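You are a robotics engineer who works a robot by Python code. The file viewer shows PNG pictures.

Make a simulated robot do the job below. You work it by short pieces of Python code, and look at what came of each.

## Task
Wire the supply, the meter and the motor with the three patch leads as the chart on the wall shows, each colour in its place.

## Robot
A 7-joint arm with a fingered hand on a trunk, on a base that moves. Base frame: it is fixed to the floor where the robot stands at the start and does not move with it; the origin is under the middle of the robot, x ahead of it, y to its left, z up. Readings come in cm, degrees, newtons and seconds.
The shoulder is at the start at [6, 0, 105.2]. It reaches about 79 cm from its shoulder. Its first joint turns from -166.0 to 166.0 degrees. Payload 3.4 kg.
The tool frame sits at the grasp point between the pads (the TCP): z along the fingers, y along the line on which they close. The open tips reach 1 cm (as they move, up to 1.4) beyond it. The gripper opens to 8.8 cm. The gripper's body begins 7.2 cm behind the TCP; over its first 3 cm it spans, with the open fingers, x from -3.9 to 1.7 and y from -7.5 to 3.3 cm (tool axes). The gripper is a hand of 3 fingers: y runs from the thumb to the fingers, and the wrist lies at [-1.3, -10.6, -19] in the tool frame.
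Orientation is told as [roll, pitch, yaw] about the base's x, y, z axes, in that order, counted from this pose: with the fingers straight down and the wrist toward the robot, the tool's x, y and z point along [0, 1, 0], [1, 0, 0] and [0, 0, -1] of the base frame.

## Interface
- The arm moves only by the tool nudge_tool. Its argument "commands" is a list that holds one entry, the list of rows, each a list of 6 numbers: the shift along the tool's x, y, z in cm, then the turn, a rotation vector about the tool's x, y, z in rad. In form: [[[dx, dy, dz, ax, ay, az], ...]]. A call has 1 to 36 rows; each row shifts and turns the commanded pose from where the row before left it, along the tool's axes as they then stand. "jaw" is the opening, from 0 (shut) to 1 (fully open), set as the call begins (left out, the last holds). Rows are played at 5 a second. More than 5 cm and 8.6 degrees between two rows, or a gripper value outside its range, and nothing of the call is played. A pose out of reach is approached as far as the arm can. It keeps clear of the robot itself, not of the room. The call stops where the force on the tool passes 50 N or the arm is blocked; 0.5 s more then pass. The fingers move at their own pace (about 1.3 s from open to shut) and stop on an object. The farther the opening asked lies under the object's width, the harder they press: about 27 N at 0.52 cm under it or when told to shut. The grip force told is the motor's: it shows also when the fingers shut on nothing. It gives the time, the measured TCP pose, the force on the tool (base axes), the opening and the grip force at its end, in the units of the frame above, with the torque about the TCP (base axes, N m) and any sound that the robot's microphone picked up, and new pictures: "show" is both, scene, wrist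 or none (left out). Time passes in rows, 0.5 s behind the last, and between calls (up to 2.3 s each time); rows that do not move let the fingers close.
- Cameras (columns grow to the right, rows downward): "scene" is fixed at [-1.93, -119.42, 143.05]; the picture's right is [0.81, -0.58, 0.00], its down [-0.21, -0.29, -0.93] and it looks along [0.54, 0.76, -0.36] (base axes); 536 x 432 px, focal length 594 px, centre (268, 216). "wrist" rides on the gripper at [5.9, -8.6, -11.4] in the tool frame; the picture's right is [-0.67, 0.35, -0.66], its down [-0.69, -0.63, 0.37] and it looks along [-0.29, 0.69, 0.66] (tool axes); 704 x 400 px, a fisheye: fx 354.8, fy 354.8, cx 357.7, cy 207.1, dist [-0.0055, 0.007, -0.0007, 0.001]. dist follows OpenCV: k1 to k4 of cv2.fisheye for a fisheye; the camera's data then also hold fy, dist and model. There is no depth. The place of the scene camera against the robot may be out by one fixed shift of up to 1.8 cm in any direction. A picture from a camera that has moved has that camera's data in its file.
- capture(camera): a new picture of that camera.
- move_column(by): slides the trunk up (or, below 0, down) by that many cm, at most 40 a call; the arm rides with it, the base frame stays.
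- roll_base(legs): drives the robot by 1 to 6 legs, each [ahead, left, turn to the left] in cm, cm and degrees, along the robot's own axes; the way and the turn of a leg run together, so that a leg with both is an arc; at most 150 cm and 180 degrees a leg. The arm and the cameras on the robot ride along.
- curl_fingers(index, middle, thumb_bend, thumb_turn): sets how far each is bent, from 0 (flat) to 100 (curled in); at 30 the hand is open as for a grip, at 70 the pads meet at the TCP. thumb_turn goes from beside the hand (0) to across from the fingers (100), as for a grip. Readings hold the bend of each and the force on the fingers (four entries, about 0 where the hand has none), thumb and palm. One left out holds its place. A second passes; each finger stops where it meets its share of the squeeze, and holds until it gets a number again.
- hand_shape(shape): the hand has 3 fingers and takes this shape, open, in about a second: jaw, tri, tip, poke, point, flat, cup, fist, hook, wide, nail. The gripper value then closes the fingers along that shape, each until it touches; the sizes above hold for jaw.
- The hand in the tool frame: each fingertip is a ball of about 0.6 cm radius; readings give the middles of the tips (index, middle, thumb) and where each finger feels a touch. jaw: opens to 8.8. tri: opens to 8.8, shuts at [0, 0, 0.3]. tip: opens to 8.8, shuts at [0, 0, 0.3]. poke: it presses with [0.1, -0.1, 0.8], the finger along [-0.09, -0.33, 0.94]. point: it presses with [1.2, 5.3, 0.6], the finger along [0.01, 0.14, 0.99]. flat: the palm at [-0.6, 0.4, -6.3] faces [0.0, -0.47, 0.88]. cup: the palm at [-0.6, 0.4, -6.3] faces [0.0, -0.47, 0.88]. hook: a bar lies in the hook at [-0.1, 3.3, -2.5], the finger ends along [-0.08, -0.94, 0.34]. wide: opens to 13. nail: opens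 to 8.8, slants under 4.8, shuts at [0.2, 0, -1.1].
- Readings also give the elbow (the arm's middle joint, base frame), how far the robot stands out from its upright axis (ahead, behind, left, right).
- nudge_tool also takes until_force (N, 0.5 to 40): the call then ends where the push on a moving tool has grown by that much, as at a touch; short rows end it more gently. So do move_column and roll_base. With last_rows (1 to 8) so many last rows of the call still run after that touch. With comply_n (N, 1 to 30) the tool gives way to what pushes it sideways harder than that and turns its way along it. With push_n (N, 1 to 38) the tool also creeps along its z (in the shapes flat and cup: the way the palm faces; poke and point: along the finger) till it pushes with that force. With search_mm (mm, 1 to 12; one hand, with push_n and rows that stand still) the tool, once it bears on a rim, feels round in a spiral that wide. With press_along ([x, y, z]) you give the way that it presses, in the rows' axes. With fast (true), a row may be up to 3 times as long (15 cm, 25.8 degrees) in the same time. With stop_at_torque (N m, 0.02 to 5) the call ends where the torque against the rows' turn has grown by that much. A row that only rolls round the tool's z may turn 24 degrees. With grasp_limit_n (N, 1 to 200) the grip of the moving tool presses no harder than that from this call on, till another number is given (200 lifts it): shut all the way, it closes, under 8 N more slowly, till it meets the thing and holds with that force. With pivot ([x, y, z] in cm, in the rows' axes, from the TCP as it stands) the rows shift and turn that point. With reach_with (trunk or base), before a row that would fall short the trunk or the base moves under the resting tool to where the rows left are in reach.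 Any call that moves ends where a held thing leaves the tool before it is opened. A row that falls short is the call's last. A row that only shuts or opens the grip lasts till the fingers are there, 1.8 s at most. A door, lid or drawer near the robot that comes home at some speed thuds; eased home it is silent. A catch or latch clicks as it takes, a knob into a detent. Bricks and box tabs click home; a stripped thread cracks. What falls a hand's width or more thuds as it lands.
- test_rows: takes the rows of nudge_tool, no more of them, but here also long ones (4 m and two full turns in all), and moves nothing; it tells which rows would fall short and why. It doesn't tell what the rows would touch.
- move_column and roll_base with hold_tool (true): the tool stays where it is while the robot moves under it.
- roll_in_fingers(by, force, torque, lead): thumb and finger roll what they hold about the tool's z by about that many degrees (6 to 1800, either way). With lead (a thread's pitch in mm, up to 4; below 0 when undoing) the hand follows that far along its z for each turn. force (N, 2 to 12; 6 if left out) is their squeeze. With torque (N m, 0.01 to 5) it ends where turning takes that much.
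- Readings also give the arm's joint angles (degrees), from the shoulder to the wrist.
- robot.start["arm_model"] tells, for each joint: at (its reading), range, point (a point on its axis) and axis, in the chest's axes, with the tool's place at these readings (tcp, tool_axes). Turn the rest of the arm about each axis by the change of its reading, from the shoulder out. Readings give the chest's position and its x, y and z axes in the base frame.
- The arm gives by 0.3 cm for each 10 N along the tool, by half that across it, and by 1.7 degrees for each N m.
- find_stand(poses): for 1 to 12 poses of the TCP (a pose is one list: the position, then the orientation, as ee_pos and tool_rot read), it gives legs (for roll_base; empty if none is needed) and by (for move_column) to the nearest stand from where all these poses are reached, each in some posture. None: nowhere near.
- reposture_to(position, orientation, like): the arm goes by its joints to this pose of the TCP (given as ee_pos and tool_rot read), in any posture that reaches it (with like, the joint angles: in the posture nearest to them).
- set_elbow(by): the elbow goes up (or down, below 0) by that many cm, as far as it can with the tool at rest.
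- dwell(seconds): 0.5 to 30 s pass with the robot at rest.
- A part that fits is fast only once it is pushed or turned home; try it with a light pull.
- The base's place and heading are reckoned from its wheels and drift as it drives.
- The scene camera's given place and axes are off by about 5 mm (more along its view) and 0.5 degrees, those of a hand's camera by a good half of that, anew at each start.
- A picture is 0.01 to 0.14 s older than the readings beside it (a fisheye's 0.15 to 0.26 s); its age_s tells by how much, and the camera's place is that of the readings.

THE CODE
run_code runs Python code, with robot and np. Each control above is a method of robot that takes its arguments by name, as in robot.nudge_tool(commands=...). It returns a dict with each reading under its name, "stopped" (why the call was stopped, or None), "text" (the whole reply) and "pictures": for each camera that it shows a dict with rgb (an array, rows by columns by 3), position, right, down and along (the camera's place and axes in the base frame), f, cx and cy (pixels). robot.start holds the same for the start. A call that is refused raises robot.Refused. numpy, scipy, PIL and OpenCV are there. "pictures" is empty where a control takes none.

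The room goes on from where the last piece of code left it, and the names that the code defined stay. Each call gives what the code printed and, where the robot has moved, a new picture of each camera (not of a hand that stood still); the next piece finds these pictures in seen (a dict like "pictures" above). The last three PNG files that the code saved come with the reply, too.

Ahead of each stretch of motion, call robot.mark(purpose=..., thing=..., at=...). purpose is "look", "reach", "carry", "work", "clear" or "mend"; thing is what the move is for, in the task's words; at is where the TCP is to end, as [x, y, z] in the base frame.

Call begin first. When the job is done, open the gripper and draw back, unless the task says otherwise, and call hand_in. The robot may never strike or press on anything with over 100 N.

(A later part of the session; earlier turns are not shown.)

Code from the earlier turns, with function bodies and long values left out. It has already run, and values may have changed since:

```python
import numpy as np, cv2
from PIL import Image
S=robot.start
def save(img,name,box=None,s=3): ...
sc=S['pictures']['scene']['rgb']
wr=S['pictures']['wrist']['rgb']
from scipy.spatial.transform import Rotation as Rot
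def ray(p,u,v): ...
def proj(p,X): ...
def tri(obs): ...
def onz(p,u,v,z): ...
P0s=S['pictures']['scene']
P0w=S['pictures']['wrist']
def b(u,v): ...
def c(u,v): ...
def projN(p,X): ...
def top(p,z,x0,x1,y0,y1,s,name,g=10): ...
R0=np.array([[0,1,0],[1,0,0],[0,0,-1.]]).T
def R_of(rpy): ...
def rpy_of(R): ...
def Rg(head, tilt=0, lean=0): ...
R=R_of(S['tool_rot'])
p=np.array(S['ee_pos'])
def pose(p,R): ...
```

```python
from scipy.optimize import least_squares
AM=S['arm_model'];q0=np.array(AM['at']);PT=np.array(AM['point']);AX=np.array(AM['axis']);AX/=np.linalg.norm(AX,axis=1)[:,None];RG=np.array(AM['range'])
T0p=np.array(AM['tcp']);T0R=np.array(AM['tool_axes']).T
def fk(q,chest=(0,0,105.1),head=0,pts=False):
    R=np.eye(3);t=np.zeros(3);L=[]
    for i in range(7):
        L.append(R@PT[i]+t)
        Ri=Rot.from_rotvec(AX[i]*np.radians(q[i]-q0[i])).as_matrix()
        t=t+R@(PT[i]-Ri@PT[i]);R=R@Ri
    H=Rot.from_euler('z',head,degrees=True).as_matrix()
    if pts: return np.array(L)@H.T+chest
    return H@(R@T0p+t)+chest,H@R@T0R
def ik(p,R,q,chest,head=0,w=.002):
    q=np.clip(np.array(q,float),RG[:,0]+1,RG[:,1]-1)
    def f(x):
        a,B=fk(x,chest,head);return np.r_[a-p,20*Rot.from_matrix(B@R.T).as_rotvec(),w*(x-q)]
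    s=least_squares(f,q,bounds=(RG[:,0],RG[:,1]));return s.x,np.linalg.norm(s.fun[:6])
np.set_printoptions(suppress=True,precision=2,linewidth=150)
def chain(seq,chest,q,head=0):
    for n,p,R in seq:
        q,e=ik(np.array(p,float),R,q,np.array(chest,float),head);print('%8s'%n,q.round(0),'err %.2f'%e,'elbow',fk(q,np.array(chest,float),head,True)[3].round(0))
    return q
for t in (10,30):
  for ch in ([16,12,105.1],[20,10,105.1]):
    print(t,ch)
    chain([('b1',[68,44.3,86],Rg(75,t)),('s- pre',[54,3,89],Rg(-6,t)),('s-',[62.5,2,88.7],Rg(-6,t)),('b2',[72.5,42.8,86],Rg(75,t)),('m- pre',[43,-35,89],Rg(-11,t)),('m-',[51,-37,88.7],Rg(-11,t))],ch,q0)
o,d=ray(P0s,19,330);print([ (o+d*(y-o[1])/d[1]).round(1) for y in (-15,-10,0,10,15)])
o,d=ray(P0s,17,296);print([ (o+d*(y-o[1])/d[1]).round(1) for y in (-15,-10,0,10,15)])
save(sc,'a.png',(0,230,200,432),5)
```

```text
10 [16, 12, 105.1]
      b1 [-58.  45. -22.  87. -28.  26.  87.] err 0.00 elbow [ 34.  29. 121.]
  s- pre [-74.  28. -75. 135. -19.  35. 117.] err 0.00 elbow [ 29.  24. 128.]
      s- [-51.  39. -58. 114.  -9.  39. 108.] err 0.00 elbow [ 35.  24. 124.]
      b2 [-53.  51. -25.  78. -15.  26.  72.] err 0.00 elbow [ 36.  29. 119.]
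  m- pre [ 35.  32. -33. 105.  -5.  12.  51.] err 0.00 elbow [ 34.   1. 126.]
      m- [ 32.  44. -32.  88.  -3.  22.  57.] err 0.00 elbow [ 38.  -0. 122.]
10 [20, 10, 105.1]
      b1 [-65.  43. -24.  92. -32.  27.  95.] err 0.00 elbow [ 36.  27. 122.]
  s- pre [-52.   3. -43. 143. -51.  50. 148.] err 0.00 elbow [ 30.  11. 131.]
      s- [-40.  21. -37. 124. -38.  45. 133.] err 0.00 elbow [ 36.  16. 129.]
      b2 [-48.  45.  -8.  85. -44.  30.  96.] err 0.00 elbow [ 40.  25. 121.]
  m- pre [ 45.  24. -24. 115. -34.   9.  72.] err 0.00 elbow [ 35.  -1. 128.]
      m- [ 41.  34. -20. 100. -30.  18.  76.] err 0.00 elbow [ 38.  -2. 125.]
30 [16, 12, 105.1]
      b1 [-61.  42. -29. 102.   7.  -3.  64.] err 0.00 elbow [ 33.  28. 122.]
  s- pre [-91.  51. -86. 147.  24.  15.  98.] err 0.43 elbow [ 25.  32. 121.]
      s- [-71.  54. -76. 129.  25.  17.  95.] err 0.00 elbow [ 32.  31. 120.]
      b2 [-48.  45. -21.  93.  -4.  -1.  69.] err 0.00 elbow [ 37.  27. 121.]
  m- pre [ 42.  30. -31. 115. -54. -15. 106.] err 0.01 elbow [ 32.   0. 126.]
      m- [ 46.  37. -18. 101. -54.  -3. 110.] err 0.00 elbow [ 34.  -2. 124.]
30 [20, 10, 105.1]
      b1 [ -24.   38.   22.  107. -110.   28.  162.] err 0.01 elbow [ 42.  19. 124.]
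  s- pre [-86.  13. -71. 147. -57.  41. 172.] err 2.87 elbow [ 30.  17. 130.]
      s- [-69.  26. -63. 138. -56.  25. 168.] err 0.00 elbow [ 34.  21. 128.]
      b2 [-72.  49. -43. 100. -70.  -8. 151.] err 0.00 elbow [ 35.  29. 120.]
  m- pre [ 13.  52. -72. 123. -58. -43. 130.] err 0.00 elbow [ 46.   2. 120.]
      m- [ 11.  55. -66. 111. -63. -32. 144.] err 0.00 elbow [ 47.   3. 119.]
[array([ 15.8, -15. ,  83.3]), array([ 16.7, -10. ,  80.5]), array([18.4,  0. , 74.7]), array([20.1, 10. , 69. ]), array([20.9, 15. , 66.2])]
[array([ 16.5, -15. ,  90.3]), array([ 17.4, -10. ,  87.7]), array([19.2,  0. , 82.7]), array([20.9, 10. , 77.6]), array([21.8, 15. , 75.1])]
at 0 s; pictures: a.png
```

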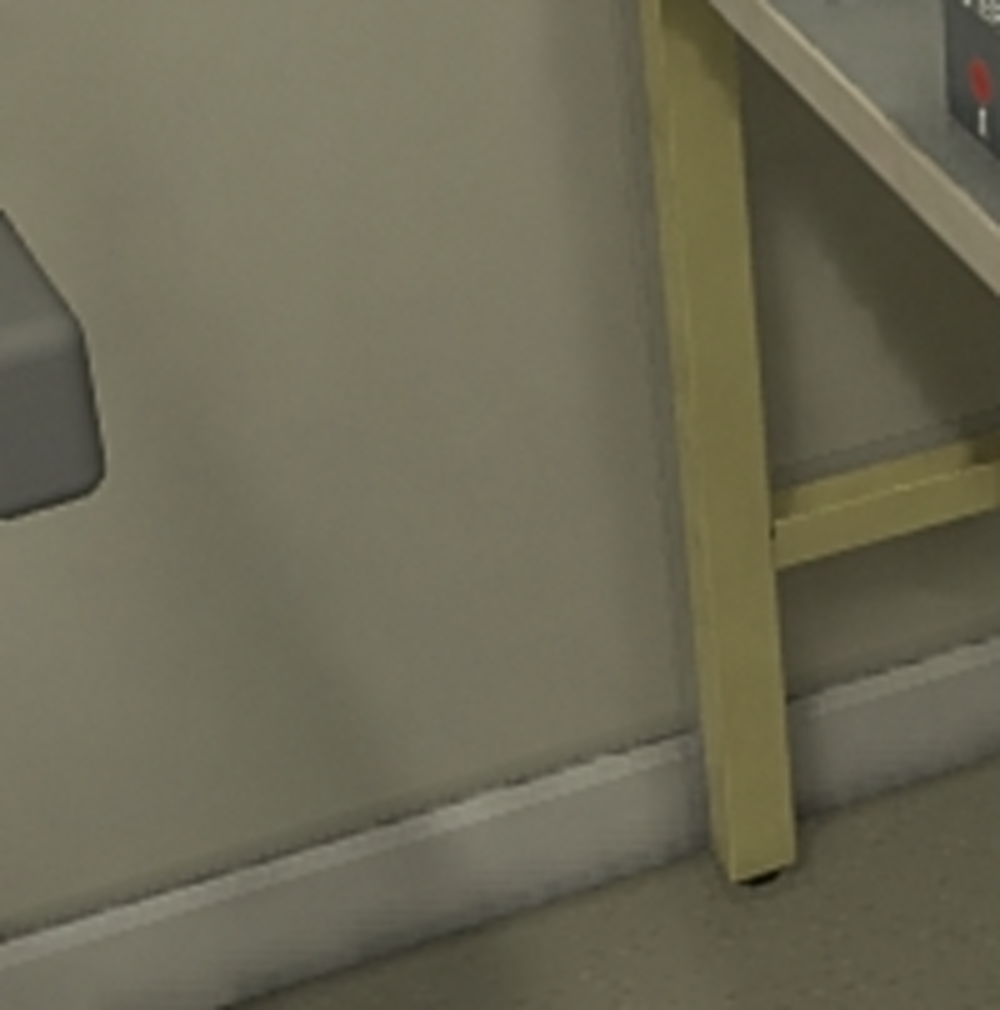

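```python
for t in (10,20):
  for ch in ([10,10,105.1],[12,12,105.1],[12,10,98]):
    print(t,ch)
    chain([('b1',[68,44.3,86],Rg(75,t)),('s- pre',[54,3,89],Rg(-6,t)),('s-',[62.5,2,88.7],Rg(-6,t)),('b2',[72.5,42.8,86],Rg(75,t)),('m- pre',[43,-35,89],Rg(-11,t)),('m-',[51,-37,88.7],Rg(-11,t))],ch,q0)
for t in (10,):
  for ch in ([12,-20,105.1],[18,-20,105.1],[18,-20,98]):
    print(t,ch)
    chain([('y1',[61.5,-51.5,86],Rg(90,t)),('m+ pre',[43,-30,89],Rg(-11,t)),('y2',[66.3,-52,86],Rg(90,t)),('com pre',[45,-15,89],Rg(-6,t)),('r1',[79,-22,86],Rg(150,t)),('r1up',[79,-22,100],Rg(150,t)),('s+',[62.5,-2,88.7],Rg(-6,t))],ch,q0)
```

```text
10 [10, 10, 105.1]
      b1 [-47.  57. -14.  64. -25.  34.  78.] err 0.00 elbow [ 33.  27. 117.]
  s- pre [-56.  30. -55. 120. -21.  42. 120.] err 0.00 elbow [ 27.  21. 127.]
      s- [-39.  43. -45.  97. -12.  48. 111.] err 0.00 elbow [ 33.  20. 122.]
      b2 [-42.  65. -17.  49. -14.  38.  66.] err 0.00 elbow [ 35.  26. 113.]
  m- pre [ 23.  37. -39. 101.  -3.  17.  58.] err 0.00 elbow [ 32.   1. 124.]
      m- [ 24.  49. -36.  80.  -0.  28.  63.] err 0.00 elbow [ 35.  -1. 120.]
10 [12, 12, 105.1]
      b1 [-50.  51. -18.  76. -26.  29.  81.] err 0.00 elbow [ 33.  28. 119.]
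  s- pre [-60.  29. -61. 125. -21.  38. 118.] err 0.00 elbow [ 28.  23. 127.]
      s- [-41.  41. -49. 103. -12.  43. 109.] err 0.00 elbow [ 34.  22. 123.]
      b2 [-45.  57. -19.  64. -16.  31.  69.] err 0.00 elbow [ 36.  28. 117.]
  m- pre [ 30.  36. -34. 100.  -5.  16.  55.] err 0.00 elbow [ 32.   1. 124.]
      m- [ 30.  49. -32.  79.  -2.  27.  60.] err 0.00 elbow [ 36.  -0. 120.]
10 [12, 10, 98]
      b1 [-48.  45. -12.  69. -27.  40.  76.] err 0.00 elbow [ 33.  25. 114.]
  s- pre [-38.   7. -32. 122. -41.  60. 129.] err 0.00 elbow [ 24.  12. 124.]
      s- [-28.  25. -29. 100. -31.  59. 118.] err 0.00 elbow [ 31.  15. 120.]
      b2 [-37.  52.  -2.  57. -31.  44.  72.] err 0.00 elbow [ 36.  23. 111.]
  m- pre [ 28.  24. -34. 102. -15.  26.  61.] err 0.00 elbow [ 29.   2. 121.]
      m- [ 29.  37. -29.  82. -11.  35.  64.] err 0.00 elbow [ 33.  -0. 117.]
20 [10, 10, 105.1]
      b1 [-50.  53. -20.  75. -17.  19.  79.] err 0.00 elbow [ 32.  26. 118.]
  s- pre [-73.  41. -72. 127.  -4.  29. 115.] err 0.00 elbow [ 24.  26. 124.]
      s- [-53.  49. -61. 106.   1.  35. 109.] err 0.00 elbow [ 31.  25. 121.]
      b2 [-44.  60. -21.  62.  -3.  22.  64.] err 0.00 elbow [ 34.  26. 116.]
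  m- pre [ 30.  32. -31. 108.   0.   5.  55.] err 0.00 elbow [ 29.   0. 126.]
      m- [ 26.  45. -32.  89.   3.  15.  62.] err 0.00 elbow [ 34.  -1. 122.]
20 [12, 12, 105.1]
      b1 [-54.  48. -24.  85. -15.  14.  78.] err 0.00 elbow [ 32.  28. 120.]
  s- pre [-75.  42. -77. 133.   0.  25. 109.] err 0.00 elbow [ 26.  28. 124.]
      s- [-55.  48. -65. 112.   4.  31. 104.] err 0.00 elbow [ 32.  27. 121.]
      b2 [-46.  54. -22.  74.  -4.  17.  64.] err 0.00 elbow [ 35.  27. 118.]
  m- pre [ 40.  32. -25. 106.  -1.   5.  52.] err 0.00 elbow [ 30.   0. 126.]
      m- [ 33.  44. -28.  88.   1.  14.  59.] err 0.00 elbow [ 34.  -1. 122.]
20 [12, 10, 98]
      b1 [-49.  41. -16.  80. -22.  26.  79.] err 0.00 elbow [ 32.  24. 116.]
  s- pre [-38.   1. -30. 129. -52.  55. 145.] err 0.00 elbow [ 22.  11. 124.]
      s- [-29.  19. -27. 109. -42.  51. 134.] err 0.00 elbow [ 29.  14. 122.]
      b2 [-30.  46.   6.  69. -40.  32.  83.] err 0.00 elbow [ 36.  21. 113.]
  m- pre [ 41.  19. -21. 108. -20.  15.  67.] err 0.00 elbow [ 26.   2. 122.]
      m- [ 37.  31. -19.  90. -19.  23.  72.] err 0.00 elbow [ 30.  -1. 119.]
10 [12, -20, 105.1]
      y1 [ 71.  54.  35.  78.  11.  37. -57.] err 0.00 elbow [ 27. -41. 118.]
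  m+ pre [ 60.  -3.  63. 147. -50.  49. 146.] err 0.42 elbow [ 21. -19. 131.]
      y2 [  48.   57.    7.   63. -142.  -46.  115.] err 0.01 elbow [ 34. -37. 117.]
 com pre [ 10.  12.  45. 135. -45.  67. 166.] err 0.00 elbow [ 26. -19. 130.]
      r1 [  11.   83.  -16.   14. -125.  -78.  104.] err 2.40 elbow [ 44. -26. 105.]
    r1up [  10.   70.  -18.   14. -124.  -87.  112.] err 3.40 elbow [ 43. -26. 111.]
      s+ [-30.  49.   9.  72. -39.  84. 149.] err 0.00 elbow [ 37.  -9. 120.]
10 [18, -20, 105.1]
      y1 [ 83.  48.  40.  92.  12.  34. -63.] err 0.00 elbow [ 29. -41. 120.]
  m+ pre [ 56.  -5.  59. 147. -41.  56. 140.] err 4.46 elbow [ 26. -18. 131.]
      y2 [  55.   47.    9.   80. -138.  -42.  104.] err 0.00 elbow [ 37. -37. 120.]
 com pre [ 11.   0.  54. 146. -34.  64. 166.] err 0.00 elbow [ 27. -18. 131.]
      r1 [  14.   65.    0.   46. -140.  -71.   95.] err 0.01 elbow [ 48. -26. 113.]
    r1up [  14.   59.   -1.   32. -141.  -87.  108.] err 0.00 elbow [ 47. -26. 116.]
      s+ [-25.  40.  19.  89. -43.  82. 160.] err 0.00 elbow [ 41. -11. 123.]
10 [18, -20, 98]
      y1 [ 53.  32.  -1.  90.  47.  51. -79.] err 0.00 elbow [ 34. -33. 118.]
  m+ pre [ 84. -75.  63. 147.  33.  65.  56.] err 2.99 elbow [ 25.   5. 106.]
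      y2 [ 79.  49.  47.  78.   0.  44. -47.] err 0.00 elbow [ 31. -40. 113.]
 com pre [ 47. -66.  70. 142.  22.  73.  96.] err 0.00 elbow [ 11.  -1. 110.]
      r1 [ 33.  68.  53.  44. -10.  74. -64.] err 0.01 elbow [ 46. -31. 106.]
    r1up [ 21.  65.  53.  14. -10.  96. -58.] err 0.95 elbow [ 48. -26. 107.]
      s+ [-25.  33.  20.  86. -40.  90. 154.] err 0.00 elbow [ 39. -12. 118.]
at 0 s; pictures: none, as the robot has not moved
```

```python
from scipy.spatial.transform import Slerp
from scipy.interpolate import CubicSpline, PchipInterpolator
LAST=dict(S);PICS=[]
def keep(r,tag=''):
    global LAST
    if 'ee_pos' in r: LAST=r
    for c_,p_ in r.get('pictures',{}).items():
        p_=dict(p_);p_['cam']=c_;p_['tag']=tag;p_['tp']=np.array(LAST['ee_pos']);p_['tR']=R_of(LAST['tool_rot']);p_['tips']=np.array(LAST['fingertips']);PICS.append(p_)
    return r
def cur(): return np.array(LAST['ee_pos'],float),R_of(LAST['tool_rot'])
def brief(r):
    print({k:r.get(k) for k in ('stopped','t','ee_pos','tool_rot','force','wrist_torque','finger_gap','grasp_force','finger forces','fingertips','joint angles')})
    known=('t:','ee_pos','tool_rot','force','wrist_torque','finger','grasp_force','shape','bend','joint angles','elbow','trunk','robot x','stands out','chest')
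    for l in r['text'].split('\n'):
        if not l.startswith(known): print('  >',l)
def rows_for(wps,step=3.0,astep=6.0,ease=True,start=None):
    p,R=start if start is not None else cur()
    Ps=[p]+[np.array(w[0],float) for w in wps];Rs=[R]
    for w in wps: Rs.append(w[1] if w[1] is not None else Rs[-1])
    d=[max(np.linalg.norm(Ps[i+1]-Ps[i])/step,np.degrees(Rot.from_matrix(Rs[i].T@Rs[i+1]).magnitude())/astep,1e-3) for i in range(len(wps))]
    s=np.r_[0,np.cumsum(d)]
    f=PchipInterpolator(s,np.array(Ps)) if len(wps)>1 else (lambda t:Ps[0]+(Ps[1]-Ps[0])*t/s[-1])
    sl=Slerp(s,Rot.from_matrix(np.array(Rs)))
    n=int(np.ceil(s[-1]))+(2 if ease and s[-1]>2 else 0);n=max(n,1)
    w=np.ones(n)
    if ease and n>=5: w[[0,-1]]=.35;w[[1,-2]]=.75
    ts=np.minimum(np.cumsum(w)/w.sum()*s[-1],s[-1])
    rows=[];pp,RR=p,R
    for t in ts:
        pn=f(t);Rn=sl(t).as_matrix()
        rows.append([float(v) for v in np.r_[RR.T@(pn-pp),Rot.from_matrix(RR.T@Rn).as_rotvec()]]);pp,RR=pn,Rn
    return rows
def go(wps,step=3.0,astep=6.0,ease=True,tag='',show='both',hold=0,test=True,**kw):
    rows=rows_for(wps,step,astep,ease)+[[0.]*6]*hold
    assert len(rows)<=36,len(rows)
    if test:
        t=robot.test_rows(commands=[rows])
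        global TR;TR=t
        if 'short' in t['text'] and 'no row' not in t['text'].lower() and 'none' not in t['text'].lower(): print('TEST:',t['text'])
    if show: kw['show']=show
    r=keep(robot.nudge_tool(commands=[rows],**kw),tag);brief(r);return r
def W(): return [p for p in PICS if p['cam']=='wrist'][-1]
def SC(): return [p for p in PICS if p['cam']=='scene'][-1]
keep(S,'start')
robot.mark(purpose='reach',thing='black lead, first plug',at=[67.6,44.3,86])
r=keep(robot.roll_base(legs=[[12,11,0]]),'stand1');print(r['text'])
keep(robot.capture(camera='wrist'),'stand1')
print(robot.test_rows(commands=[rows_for([([66.5,42,97],Rg(75,12))])]))
```

```text
t: 1.7
ee_pos: [53.94, 31.7, 119.05]
tool_rot: [-0.1, -0.1, 0.2]
force: [-0.9, -0.1, -0.2]
wrist_torque: [-0.02, 0.01, -0.01]
finger_gap: 8.74
grasp_force: 0.0
shape: jaw
bend: [30.0, 30.0, 30.0, 97.0]
finger forces: [0.1, 0.0, 0.1, 0.1, 0.0, 0.0]
fingertips: [[0.44, 4.98, 0.19], [-0.89, 4.99, 0.23], [0.02, -5.04, 0.13]]
joint angles: [-41.3, -4.8, -3.7, 88.5, -23.8, 67.2, 41.1]
elbow: [19.23, 11.69, 131.24]
trunk travel left (down, up): [-52.5, 6.5]
robot x, y, heading: [12.12, 11.13, 0.1]
stands out: [48.2, 25.5, 28.3, 26.1]
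chest position: [12.16, 11.07, 105.13]
chest axes: [[1.0, 0.0023, 0.0003], [-0.0023, 1.0, -0.001], [-0.0003, 0.001, 1.0]]
{'stopped': None, 'text': 'every row is in reach\nfingertips at the last pose, as now bent (base frame): [[71.4, 41.1, 97.1], [71.2, 39.8, 96.7], [61.7, 43.2, 97.1]]', 'every row is in reach': '', 'fingertips at the last pose, as now bent (base frame)': [[71.4, 41.1, 97.1], [71.2, 39.8, 96.7], [61.7, 43.2, 97.1]], 'pictures': {}}
at 2 s; pictures: scene, wrist
```

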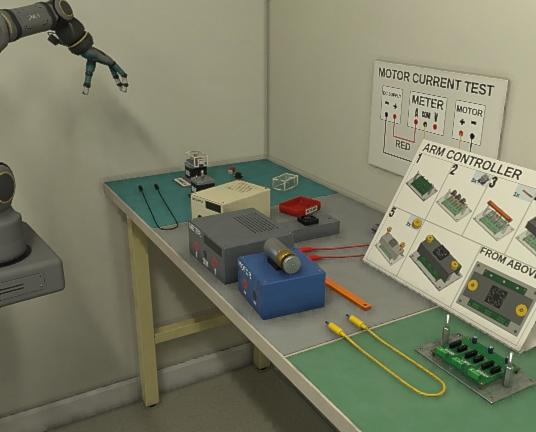

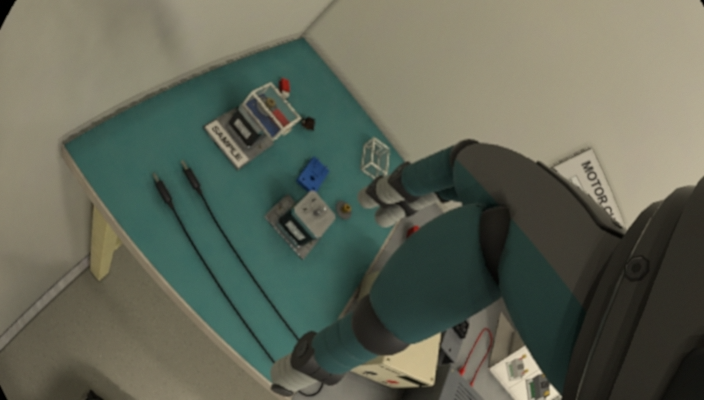

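```python
def go(wps,step=3.0,astep=6.0,ease=True,tag='',show='both',hold=0,test=True,**kw):
    rows=rows_for(wps,step,astep,ease)+[[0.]*6]*hold
    assert len(rows)<=36,len(rows)
    if test:
        t=robot.test_rows(commands=[rows])
        if 'every row is in reach' not in t['text']: raise RuntimeError(t['text'])
    if show: kw['show']=show
    r=keep(robot.nudge_tool(commands=[rows],**kw),tag);brief(r);return r
def snap(tag=''):
    keep(robot.capture(camera='wrist'),tag);return W()
go([([66.5,42.5,97],Rg(75,12))],jaw=0.38,show='scene',tag='b1hi')
w1=snap('b1hi')
save(w1['rgb'],'a.png',None,2)
top(w1,85.6,60,80,34,54,45,'b.png',2);
```

```text
{'stopped': None, 't': 5.0, 'ee_pos': [66.61, 42.38, 97.27], 'tool_rot': [11.9, 0.1, -14.9], 'force': [-0.7, -0.5, -0.5], 'wrist_torque': [0.02, 0.0, -0.02], 'finger_gap': 3.38, 'grasp_force': 0.0, 'finger forces': [0.1, 0.1, 0.0, 0.1, 0.0, 0.1], 'fingertips': [[0.46, 2.27, 0.31], [-0.9, 2.24, 0.3], [0.03, -2.44, 0.26]], 'joint angles': [-42.6, 33.5, -6.3, 80.4, -31.4, 38.8, 77.4]}
  > joints allow a turn about the tool's z of: [50.0, -130.0]
at 5 s; pictures: scene, wrist, a.png, b.png
```

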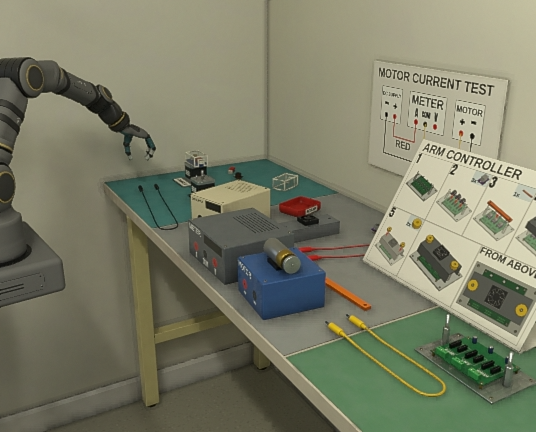

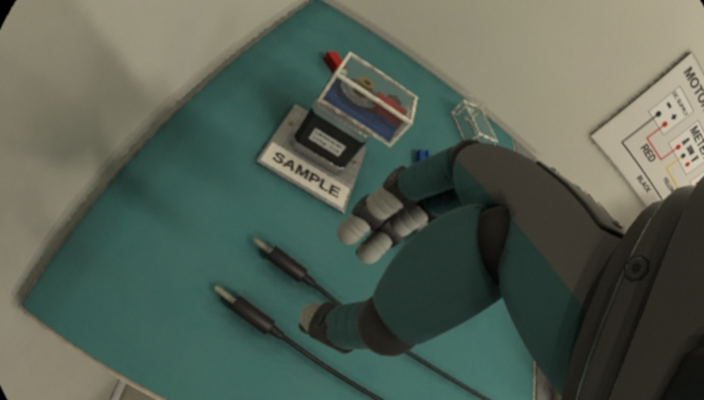

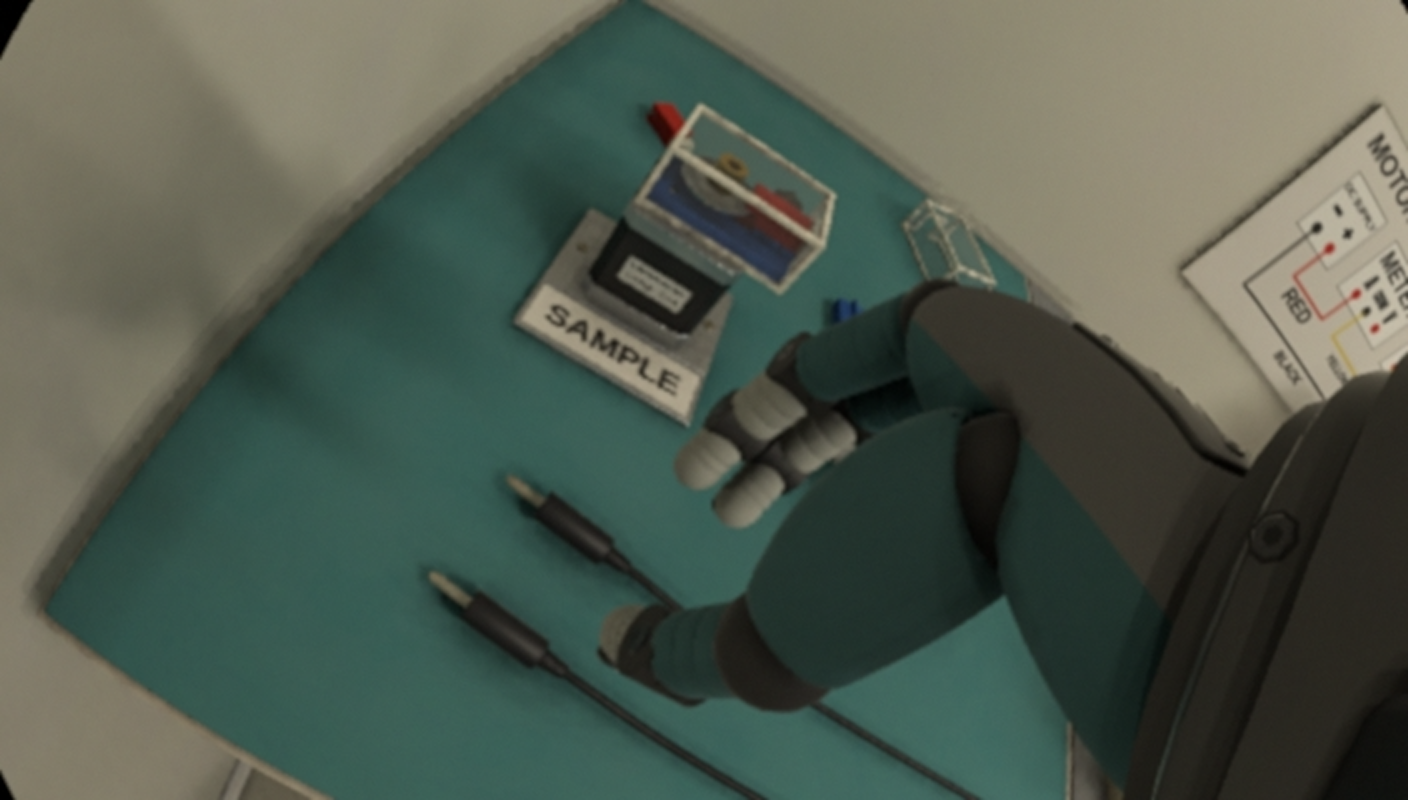

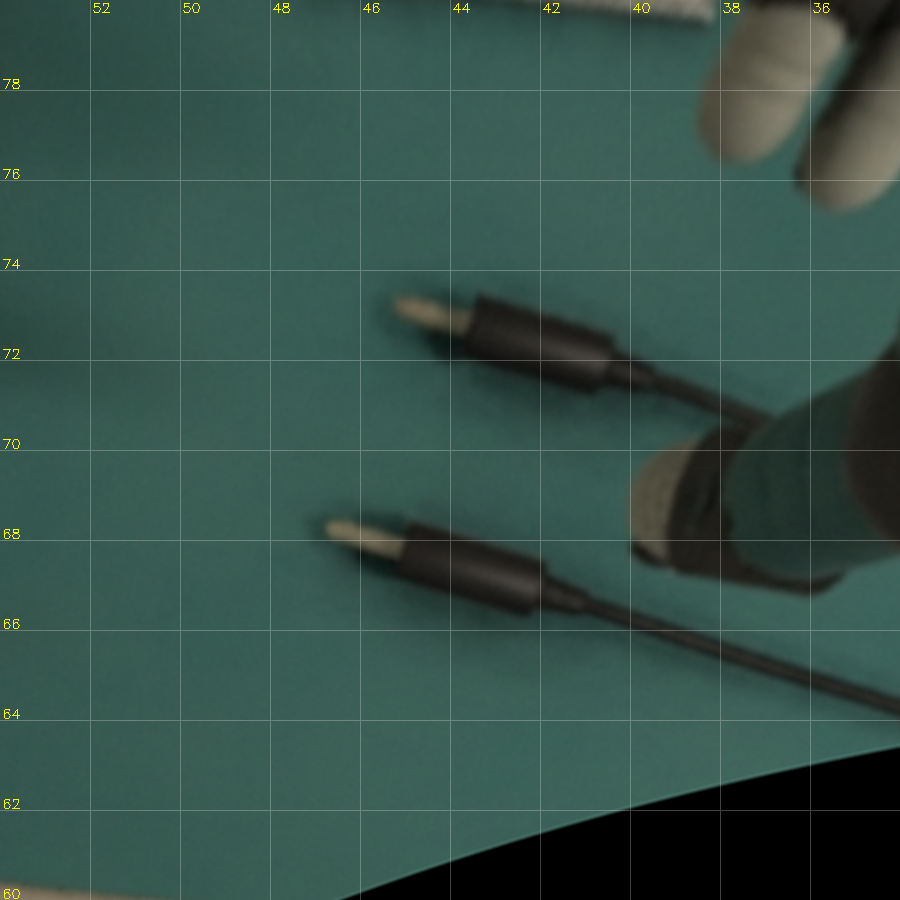

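```python
w0=[p for p in PICS if p['cam']=='wrist' and p['tag']=='stand1'][-1]
def zoom(p,box,s,name,marks=(),g=10,gain=1.0):
    x0,y0,x1,y1=box
    im=cv2.resize(p['rgb'][y0:y1,x0:x1],None,fx=s,fy=s,interpolation=cv2.INTER_CUBIC)
    im=np.clip(255*(im/255.)**(1/gain),0,255).astype('u1').copy()
    for x in range((x0//g+1)*g,x1,g):
        X=int((x-x0+.5)*s);cv2.line(im,(X,0),(X,8),(255,255,0),1);cv2.putText(im,str(x),(X-12,22),0,.4,(255,255,0),1)
    for y in range((y0//g+1)*g,y1,g):
        Y=int((y-y0+.5)*s);cv2.line(im,(0,Y),(8,Y),(255,255,0),1);cv2.putText(im,str(y),(10,Y+4),0,.4,(255,255,0),1)
    for m in marks:
        u,v=proj(p,m) if len(m)==3 else m
        cv2.drawMarker(im,(int(round((u-x0+.5)*s-.5)),int(round((v-y0+.5)*s-.5))),(0,255,0),cv2.MARKER_CROSS,9,1)
    Image.fromarray(im).save(name)
    return lambda U,V:(x0+(U+.5)/s-.5,y0+(V+.5)/s-.5)
za=zoom(w0,(135,110,265,220),8,'a.png',gain=1.5)
zb=zoom(w1,(200,145,360,345),6,'b.png',gain=1.5)
```

```text
at 5 s; pictures: a.png, b.png
```

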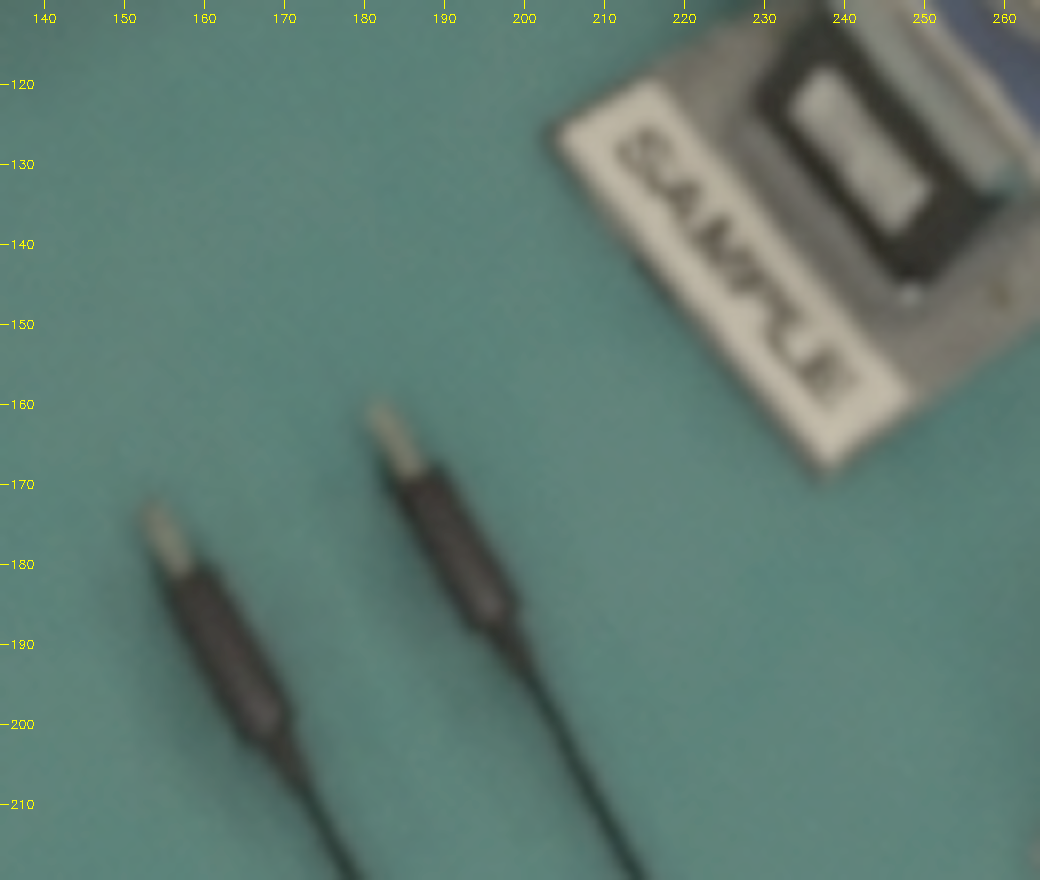

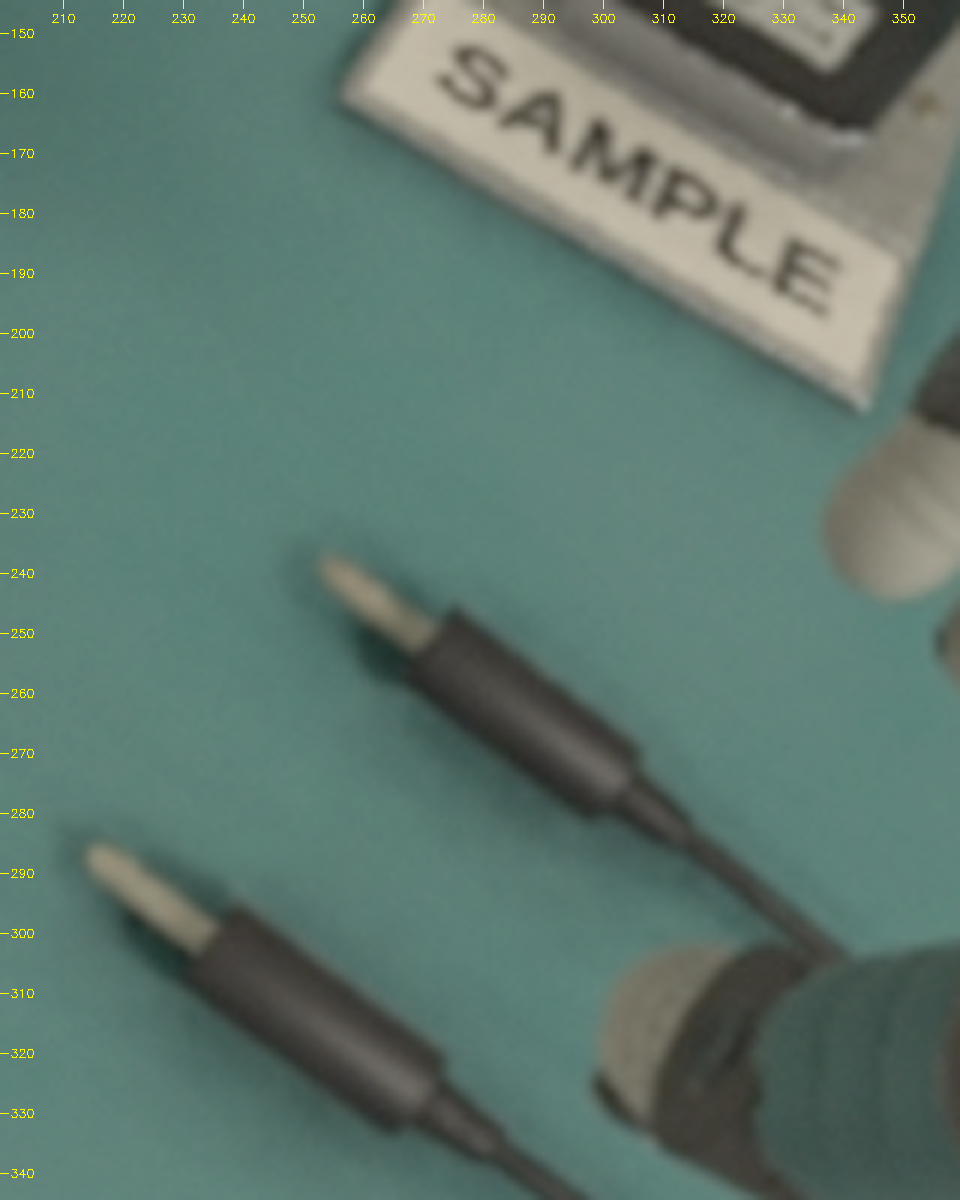

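```python
for n,a,b_ in [('tip1',(148,503),(88,850)),('front1',(188,578),(213,940)),('rear1',(270,730),(418,1098)),('tip2',(374,400),(322,558)),('front2',(416,478),(432,642)),('rear2',(496,618),(614,786)),('sampL',(553,130),(342,93)),('sampR',(828,472),(866,405))]:
    print(n,tri([(w0,*za(*a)),(w1,*zb(*b_))]))
marks=[w1['tp']+w1['tR']@t for t in w1['tips']]
zoom(w1,(290,180,430,360),6,'a.png',marks=marks,gain=1.3);
for p in PICS:
    if p['cam']=='wrist': print(p['tR'].T@(p['position']-p['tp']))
```

```text
tip1 (array([67.76, 46.83, 87.01]), [0.01, 0.01])
front1 (array([67.06, 45.26, 87.61]), [0.06, 0.06])
rear1 (array([66.32, 42.5 , 87.28]), [0.03, 0.03])
tip2 (array([72.14, 45.47, 87.53]), [0.04, 0.04])
front2 (array([71.6 , 43.89, 87.64]), [0.06, 0.06])
rear2 (array([70.92, 41.15, 87.33]), [0.03, 0.03])
sampL (array([79.87, 47.52, 86.59]), [0.01, 0.01])
sampR (array([78.38, 38.79, 87.14]), [0.02, 0.02])
[  5.9   -8.63 -11.65]
[  5.65  -8.52 -11.68]
[  5.88  -8.59 -11.6 ]
at 5 s; pictures: a.png
```

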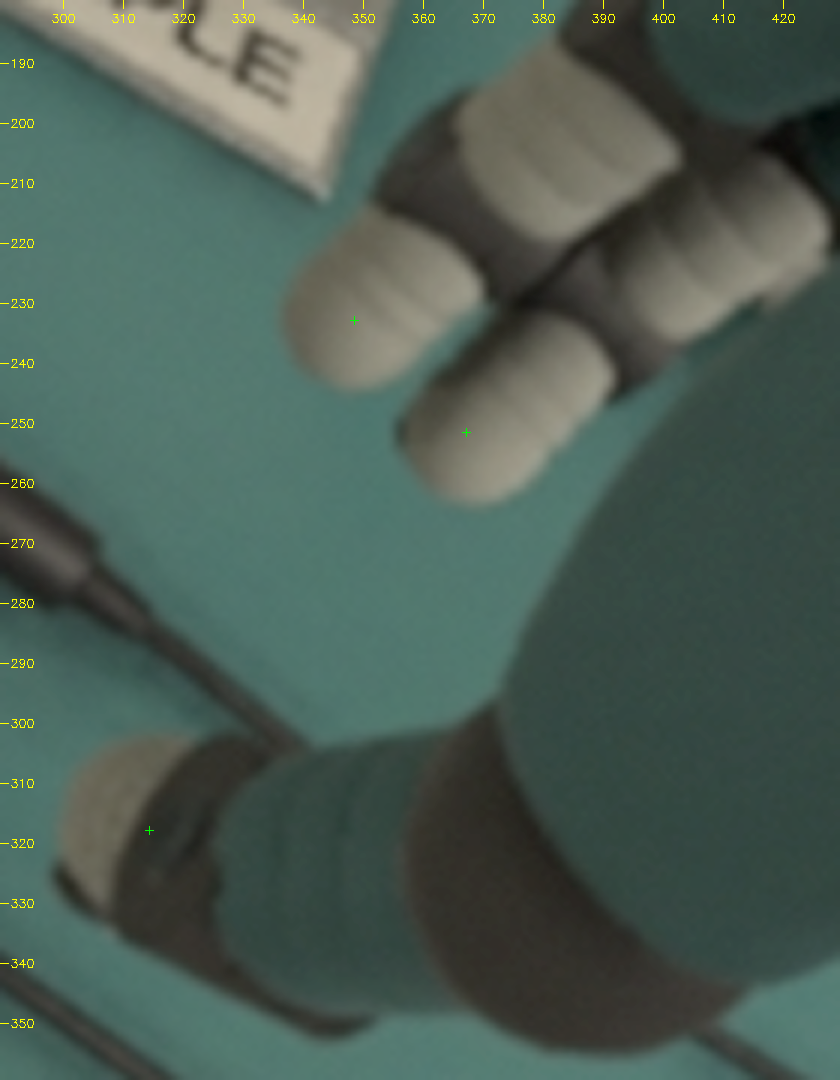

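```python
print(tri([(P0w,*c(330,163)),(w1,*zb(88,850))]),tri([(P0w,*c(380,152)),(w1,*zb(322,558))]),tri([(P0w,*c(477,171)),(w1,*zb(866,405))]),tri([(P0w,*c(420,106)),(w1,*zb(342,93))]))
go([([66.7,42.6,91.5],Rg(73.5,12))],show='scene',tag='b1mid',hold=1)
w2=snap('b1mid')
zc=zoom(w2,(190,110,380,330),5,'a.png',gain=1.5)
```

```text
(array([67.96, 46.77, 86.67]), [0.07, 0.07]) (array([72.81, 45.35, 86.49]), [0.01, 0.01]) (array([78.5 , 38.75, 87.26]), [0.19, 0.19]) (array([80.16, 47.51, 86.39]), [0.07, 0.07])
{'stopped': None, 't': 6.0, 'ee_pos': [66.65, 42.62, 91.27], 'tool_rot': [12.2, -0.1, -16.4], 'force': [0.0, 0.0, -0.4], 'wrist_torque': [0.0, 0.01, -0.03], 'finger_gap': 3.38, 'grasp_force': 0.1, 'finger forces': [0.0, 0.1, 0.1, 0.1, 0.0, 0.1], 'fingertips': [[0.46, 2.27, 0.31], [-0.9, 2.24, 0.3], [0.03, -2.44, 0.26]], 'joint angles': [-45.9, 39.4, -10.3, 83.2, -34.8, 31.9, 86.0]}
  > joints allow a turn about the tool's z of: [50.0, -130.0]
at 6 s; pictures: scene, wrist, a.png
```

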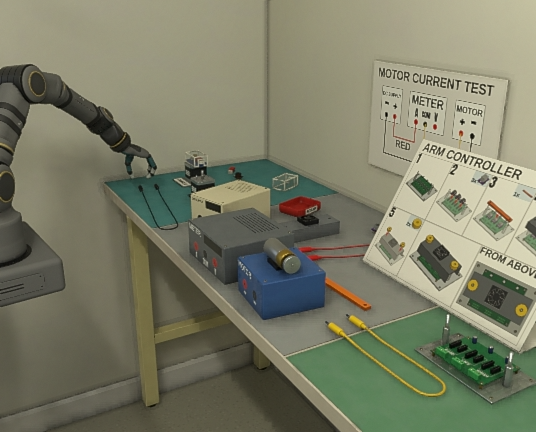

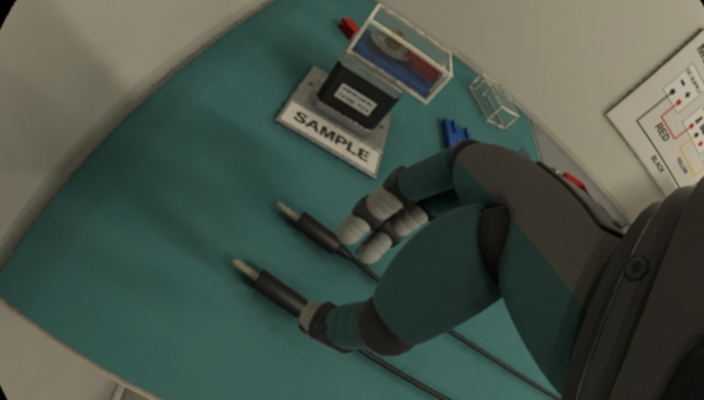

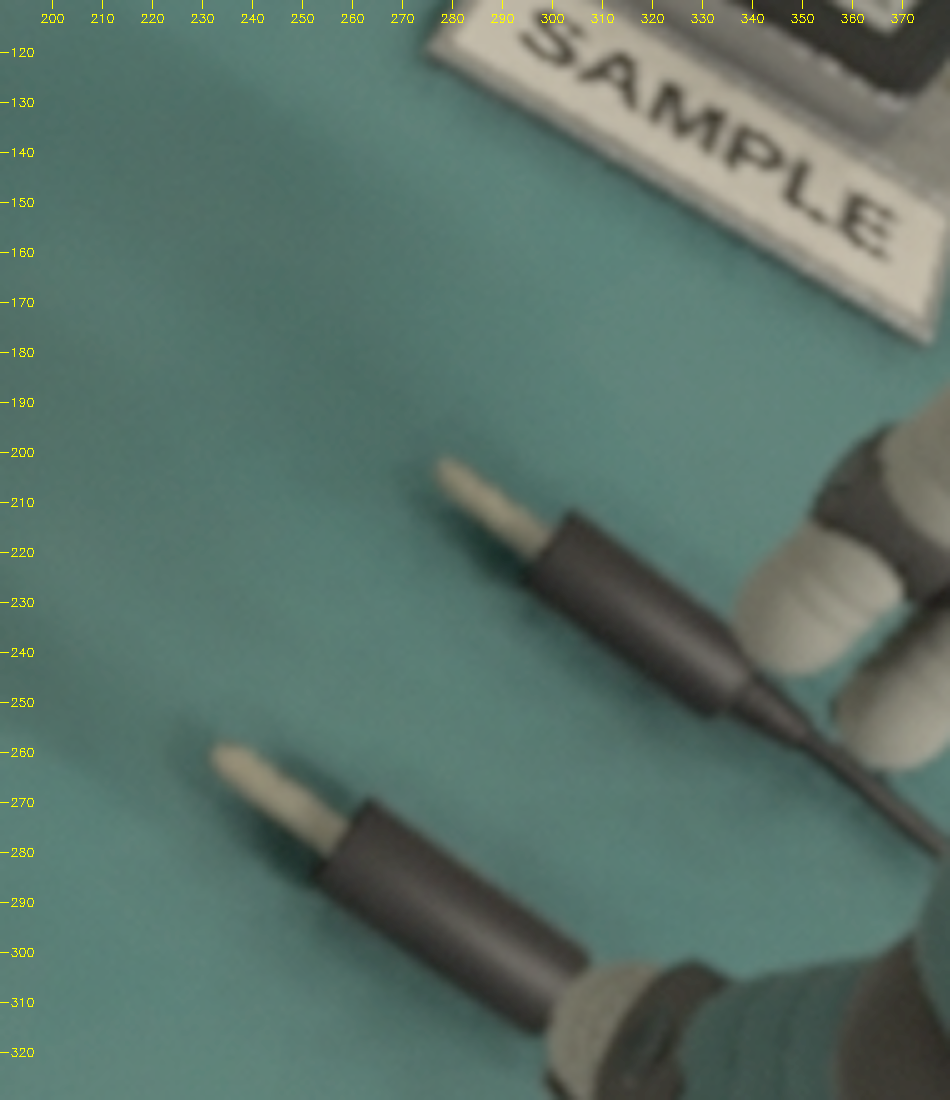

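```python
for n,a,b_ in [('tip1',(212,750),(88,850)),('front1',(341,839),(213,940)),('tip2',(438,462),(322,558)),('front2',(548,545),(432,642)),('rear2',(735,688),(614,786)),('sampL',(425,48),(342,93)),('sampR',(930,340),(866,405))]:
    print(n,tri([(w2,*zc(*a)),(w1,*zb(*b_))]))
print(w2['tR'].T@(w2['position']-w2['tp']))
```

```text
tip1 (array([68.85, 46.77, 84.17]), [0.06, 0.06])
front1 (array([68.49, 44.87, 83.86]), [0.07, 0.07])
tip2 (array([73.87, 45.22, 84.66]), [0.06, 0.06])
front2 (array([73.52, 43.36, 84.38]), [0.06, 0.06])
rear2 (array([72.52, 40.27, 84.36]), [0.02, 0.02])
sampL (array([82.19, 47.59, 84.02]), [0.1, 0.1])
sampR (array([80.81, 37.71, 84.28]), [0.06, 0.06])
[  5.95  -8.58 -11.63]
at 6 s; pictures: none, as the robot has not moved
```

```python
for z in (84.8,85.3,85.8):
    t_,f_=onz(w2,*zc(212,750),z),onz(w2,*zc(341,839),z);print(z,t_,f_,onz(w2,*zc(562,1000),z),onz(w1,*zb(88,850),z),onz(w1,*zb(213,940),z),onz(w1,*zb(418,1098),z))
t_=onz(w1,*zb(88,850),85.3);r_=onz(w1,*zb(418,1098),85.3);a=(t_-r_)/np.linalg.norm(t_-r_);hd=np.degrees(np.arctan2(a[1],a[0]));print(hd,np.linalg.norm(t_-r_))
f_=onz(w2,*zc(341,839),85.3)
g=f_-a*1.85;print(g)
go([([g[0],g[1],87.6],Rg(hd,12))],show='scene',tag='b1lo',hold=1,step=2)
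w3=snap('b1lo')
zd=zoom(w3,(220,140,420,360),5,'a.png',gain=1.5)
```

```text
84.8 [68.56 46.87 84.8 ] [68.09 45.09 84.8 ] [67.09 42.   84.8 ] [68.59 46.73 84.8 ] [68.12 44.91 84.8 ] [67.13 41.9  84.8 ]
85.3 [68.32 46.91 85.3 ] [67.86 45.17 85.3 ] [66.88 42.17 85.3 ] [68.41 46.76 85.3 ] [67.94 44.97 85.3 ] [66.97 42.02 85.3 ]
85.8 [68.08 46.95 85.8 ] [67.64 45.26 85.8 ] [66.68 42.33 85.8 ] [68.22 46.78 85.8 ] [67.76 45.03 85.8 ] [66.81 42.13 85.8 ]
73.10135130596178 4.953907548592317
[67.32 43.4  85.3 ]
{'stopped': None, 't': 6.8, 'ee_pos': [67.4, 43.42, 87.88], 'tool_rot': [12.2, 0.0, -17.0], 'force': [-0.2, 0.2, 0.2], 'wrist_torque': [0.02, 0.01, 0.01], 'finger_gap': 3.38, 'grasp_force': 0.2, 'finger forces': [0.1, 0.0, 0.0, 0.1, 0.0, 0.0], 'fingertips': [[0.46, 2.27, 0.31], [-0.9, 2.24, 0.3], [0.03, -2.44, 0.26]], 'joint angles': [-46.7, 45.8, -11.5, 79.6, -35.2, 30.0, 89.0]}
  > joints allow a turn about the tool's z of: [50.0, -130.0]
at 7 s; pictures: scene, wrist, a.png
```

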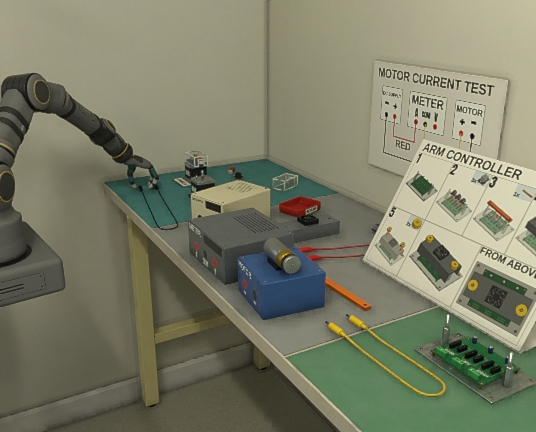

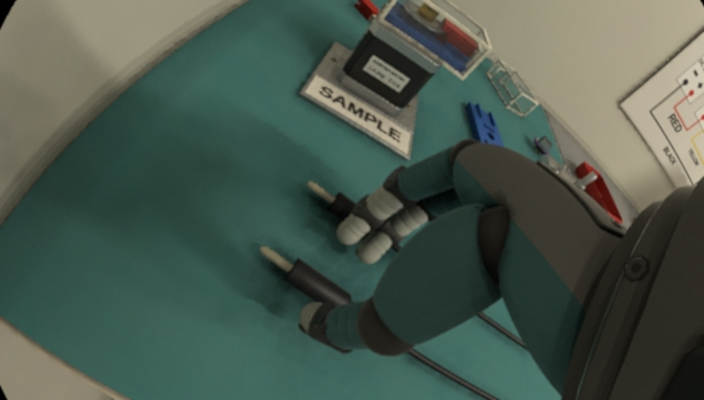

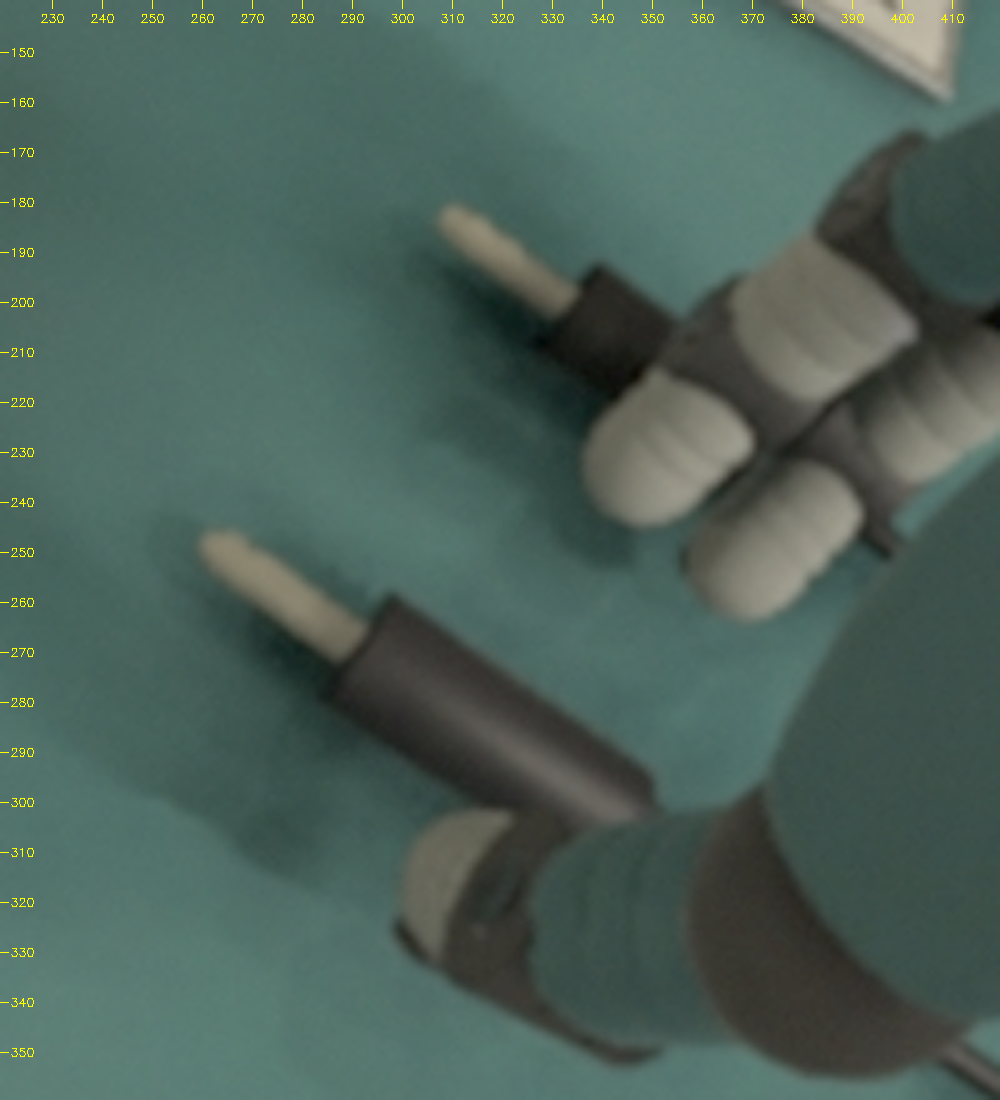

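```python
for n,a,b_,c_ in [('tip1',(203,540),(212,750),(88,850)),('front1',(360,645),(341,839),(213,940)),('tip2',(440,212),(438,462),(322,558)),('front2',(572,303),(548,545),(432,642)),('sampR',(952,97),(930,340),(866,405))]:
    print(n,tri([(w3,*zd(*a)),(w1,*zb(*c_))]),tri([(w3,*zd(*a)),(w2,*zc(*b_))]))
for z in (84.8,85.3,85.8):
    p,R=cur();t_,f_=onz(w3,*zd(203,540),z),onz(w3,*zd(360,645),z);print(z,t_,f_,R.T@(f_-p),R.T@(t_-p))
print(fk(LAST['joint angles'],np.array(LAST['chest position']))[0],LAST['chest position'])
print(LAST['text'])
```

```text
tip1 (array([68.16, 46.84, 86.07]), [0.06, 0.06]) (array([67.14, 47.14, 87.87]), [0.06, 0.06])
front1 (array([67.83, 45.09, 85.81]), [0.09, 0.09]) (array([66.95, 45.57, 87.46]), [0.08, 0.08])
tip2 (array([73.25, 45.34, 85.77]), [0.07, 0.07]) (array([72.24, 45.66, 86.9 ]), [0.05, 0.05])
front2 (array([72.71, 43.64, 85.87]), [0.09, 0.09]) (array([71.57, 44.15, 87.18]), [0.07, 0.07])
sampR (array([79.74, 38.22, 85.56]), [0.07, 0.07]) (array([78.24, 39.08, 86.7 ]), [0.05, 0.05])
84.8 [68.9 46.7 84.8] [68.43 44.88 84.8 ] [1.01 0.56 3.37] [2.84 0.48 3.77]
85.3 [68.62 46.78 85.3 ] [68.16 45.01 85.3 ] [1.16 0.26 2.89] [2.94 0.18 3.28]
85.8 [68.34 46.85 85.8 ] [67.9  45.15 85.8 ] [ 1.32 -0.03  2.41] [ 3.04 -0.1   2.78]
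[67.59 43.18 87.86] [12.17, 11.08, 105.13]
t: 6.8
ee_pos: [67.4, 43.42, 87.88]
tool_rot: [12.2, 0.0, -17.0]
force: [-0.2, 0.2, 0.2]
wrist_torque: [0.02, 0.01, 0.01]
finger_gap: 3.38
grasp_force: 0.2
shape: jaw
bend: [55.0, 54.0, 55.0, 100.0]
finger forces: [0.1, 0.0, 0.0, 0.1, 0.0, 0.0]
fingertips: [[0.46, 2.27, 0.31], [-0.9, 2.24, 0.3], [0.03, -2.44, 0.26]]
joint angles: [-46.7, 45.8, -11.5, 79.6, -35.2, 30.0, 89.0]
elbow: [32.94, 25.74, 120.81]
joints allow a turn about the tool's z of: [50.0, -130.0]
trunk travel left (down, up): [-52.5, 6.5]
robot x, y, heading: [12.11, 11.13, 0.1]
stands out: [60.2, 25.5, 40.2, 26.1]
chest position: [12.17, 11.08, 105.13]
chest axes: [[1.0, 0.0024, 0.0001], [-0.0024, 1.0, -0.0012], [-0.0001, 0.0012, 1.0]]
at 7 s; pictures: none, as the robot has not moved
```

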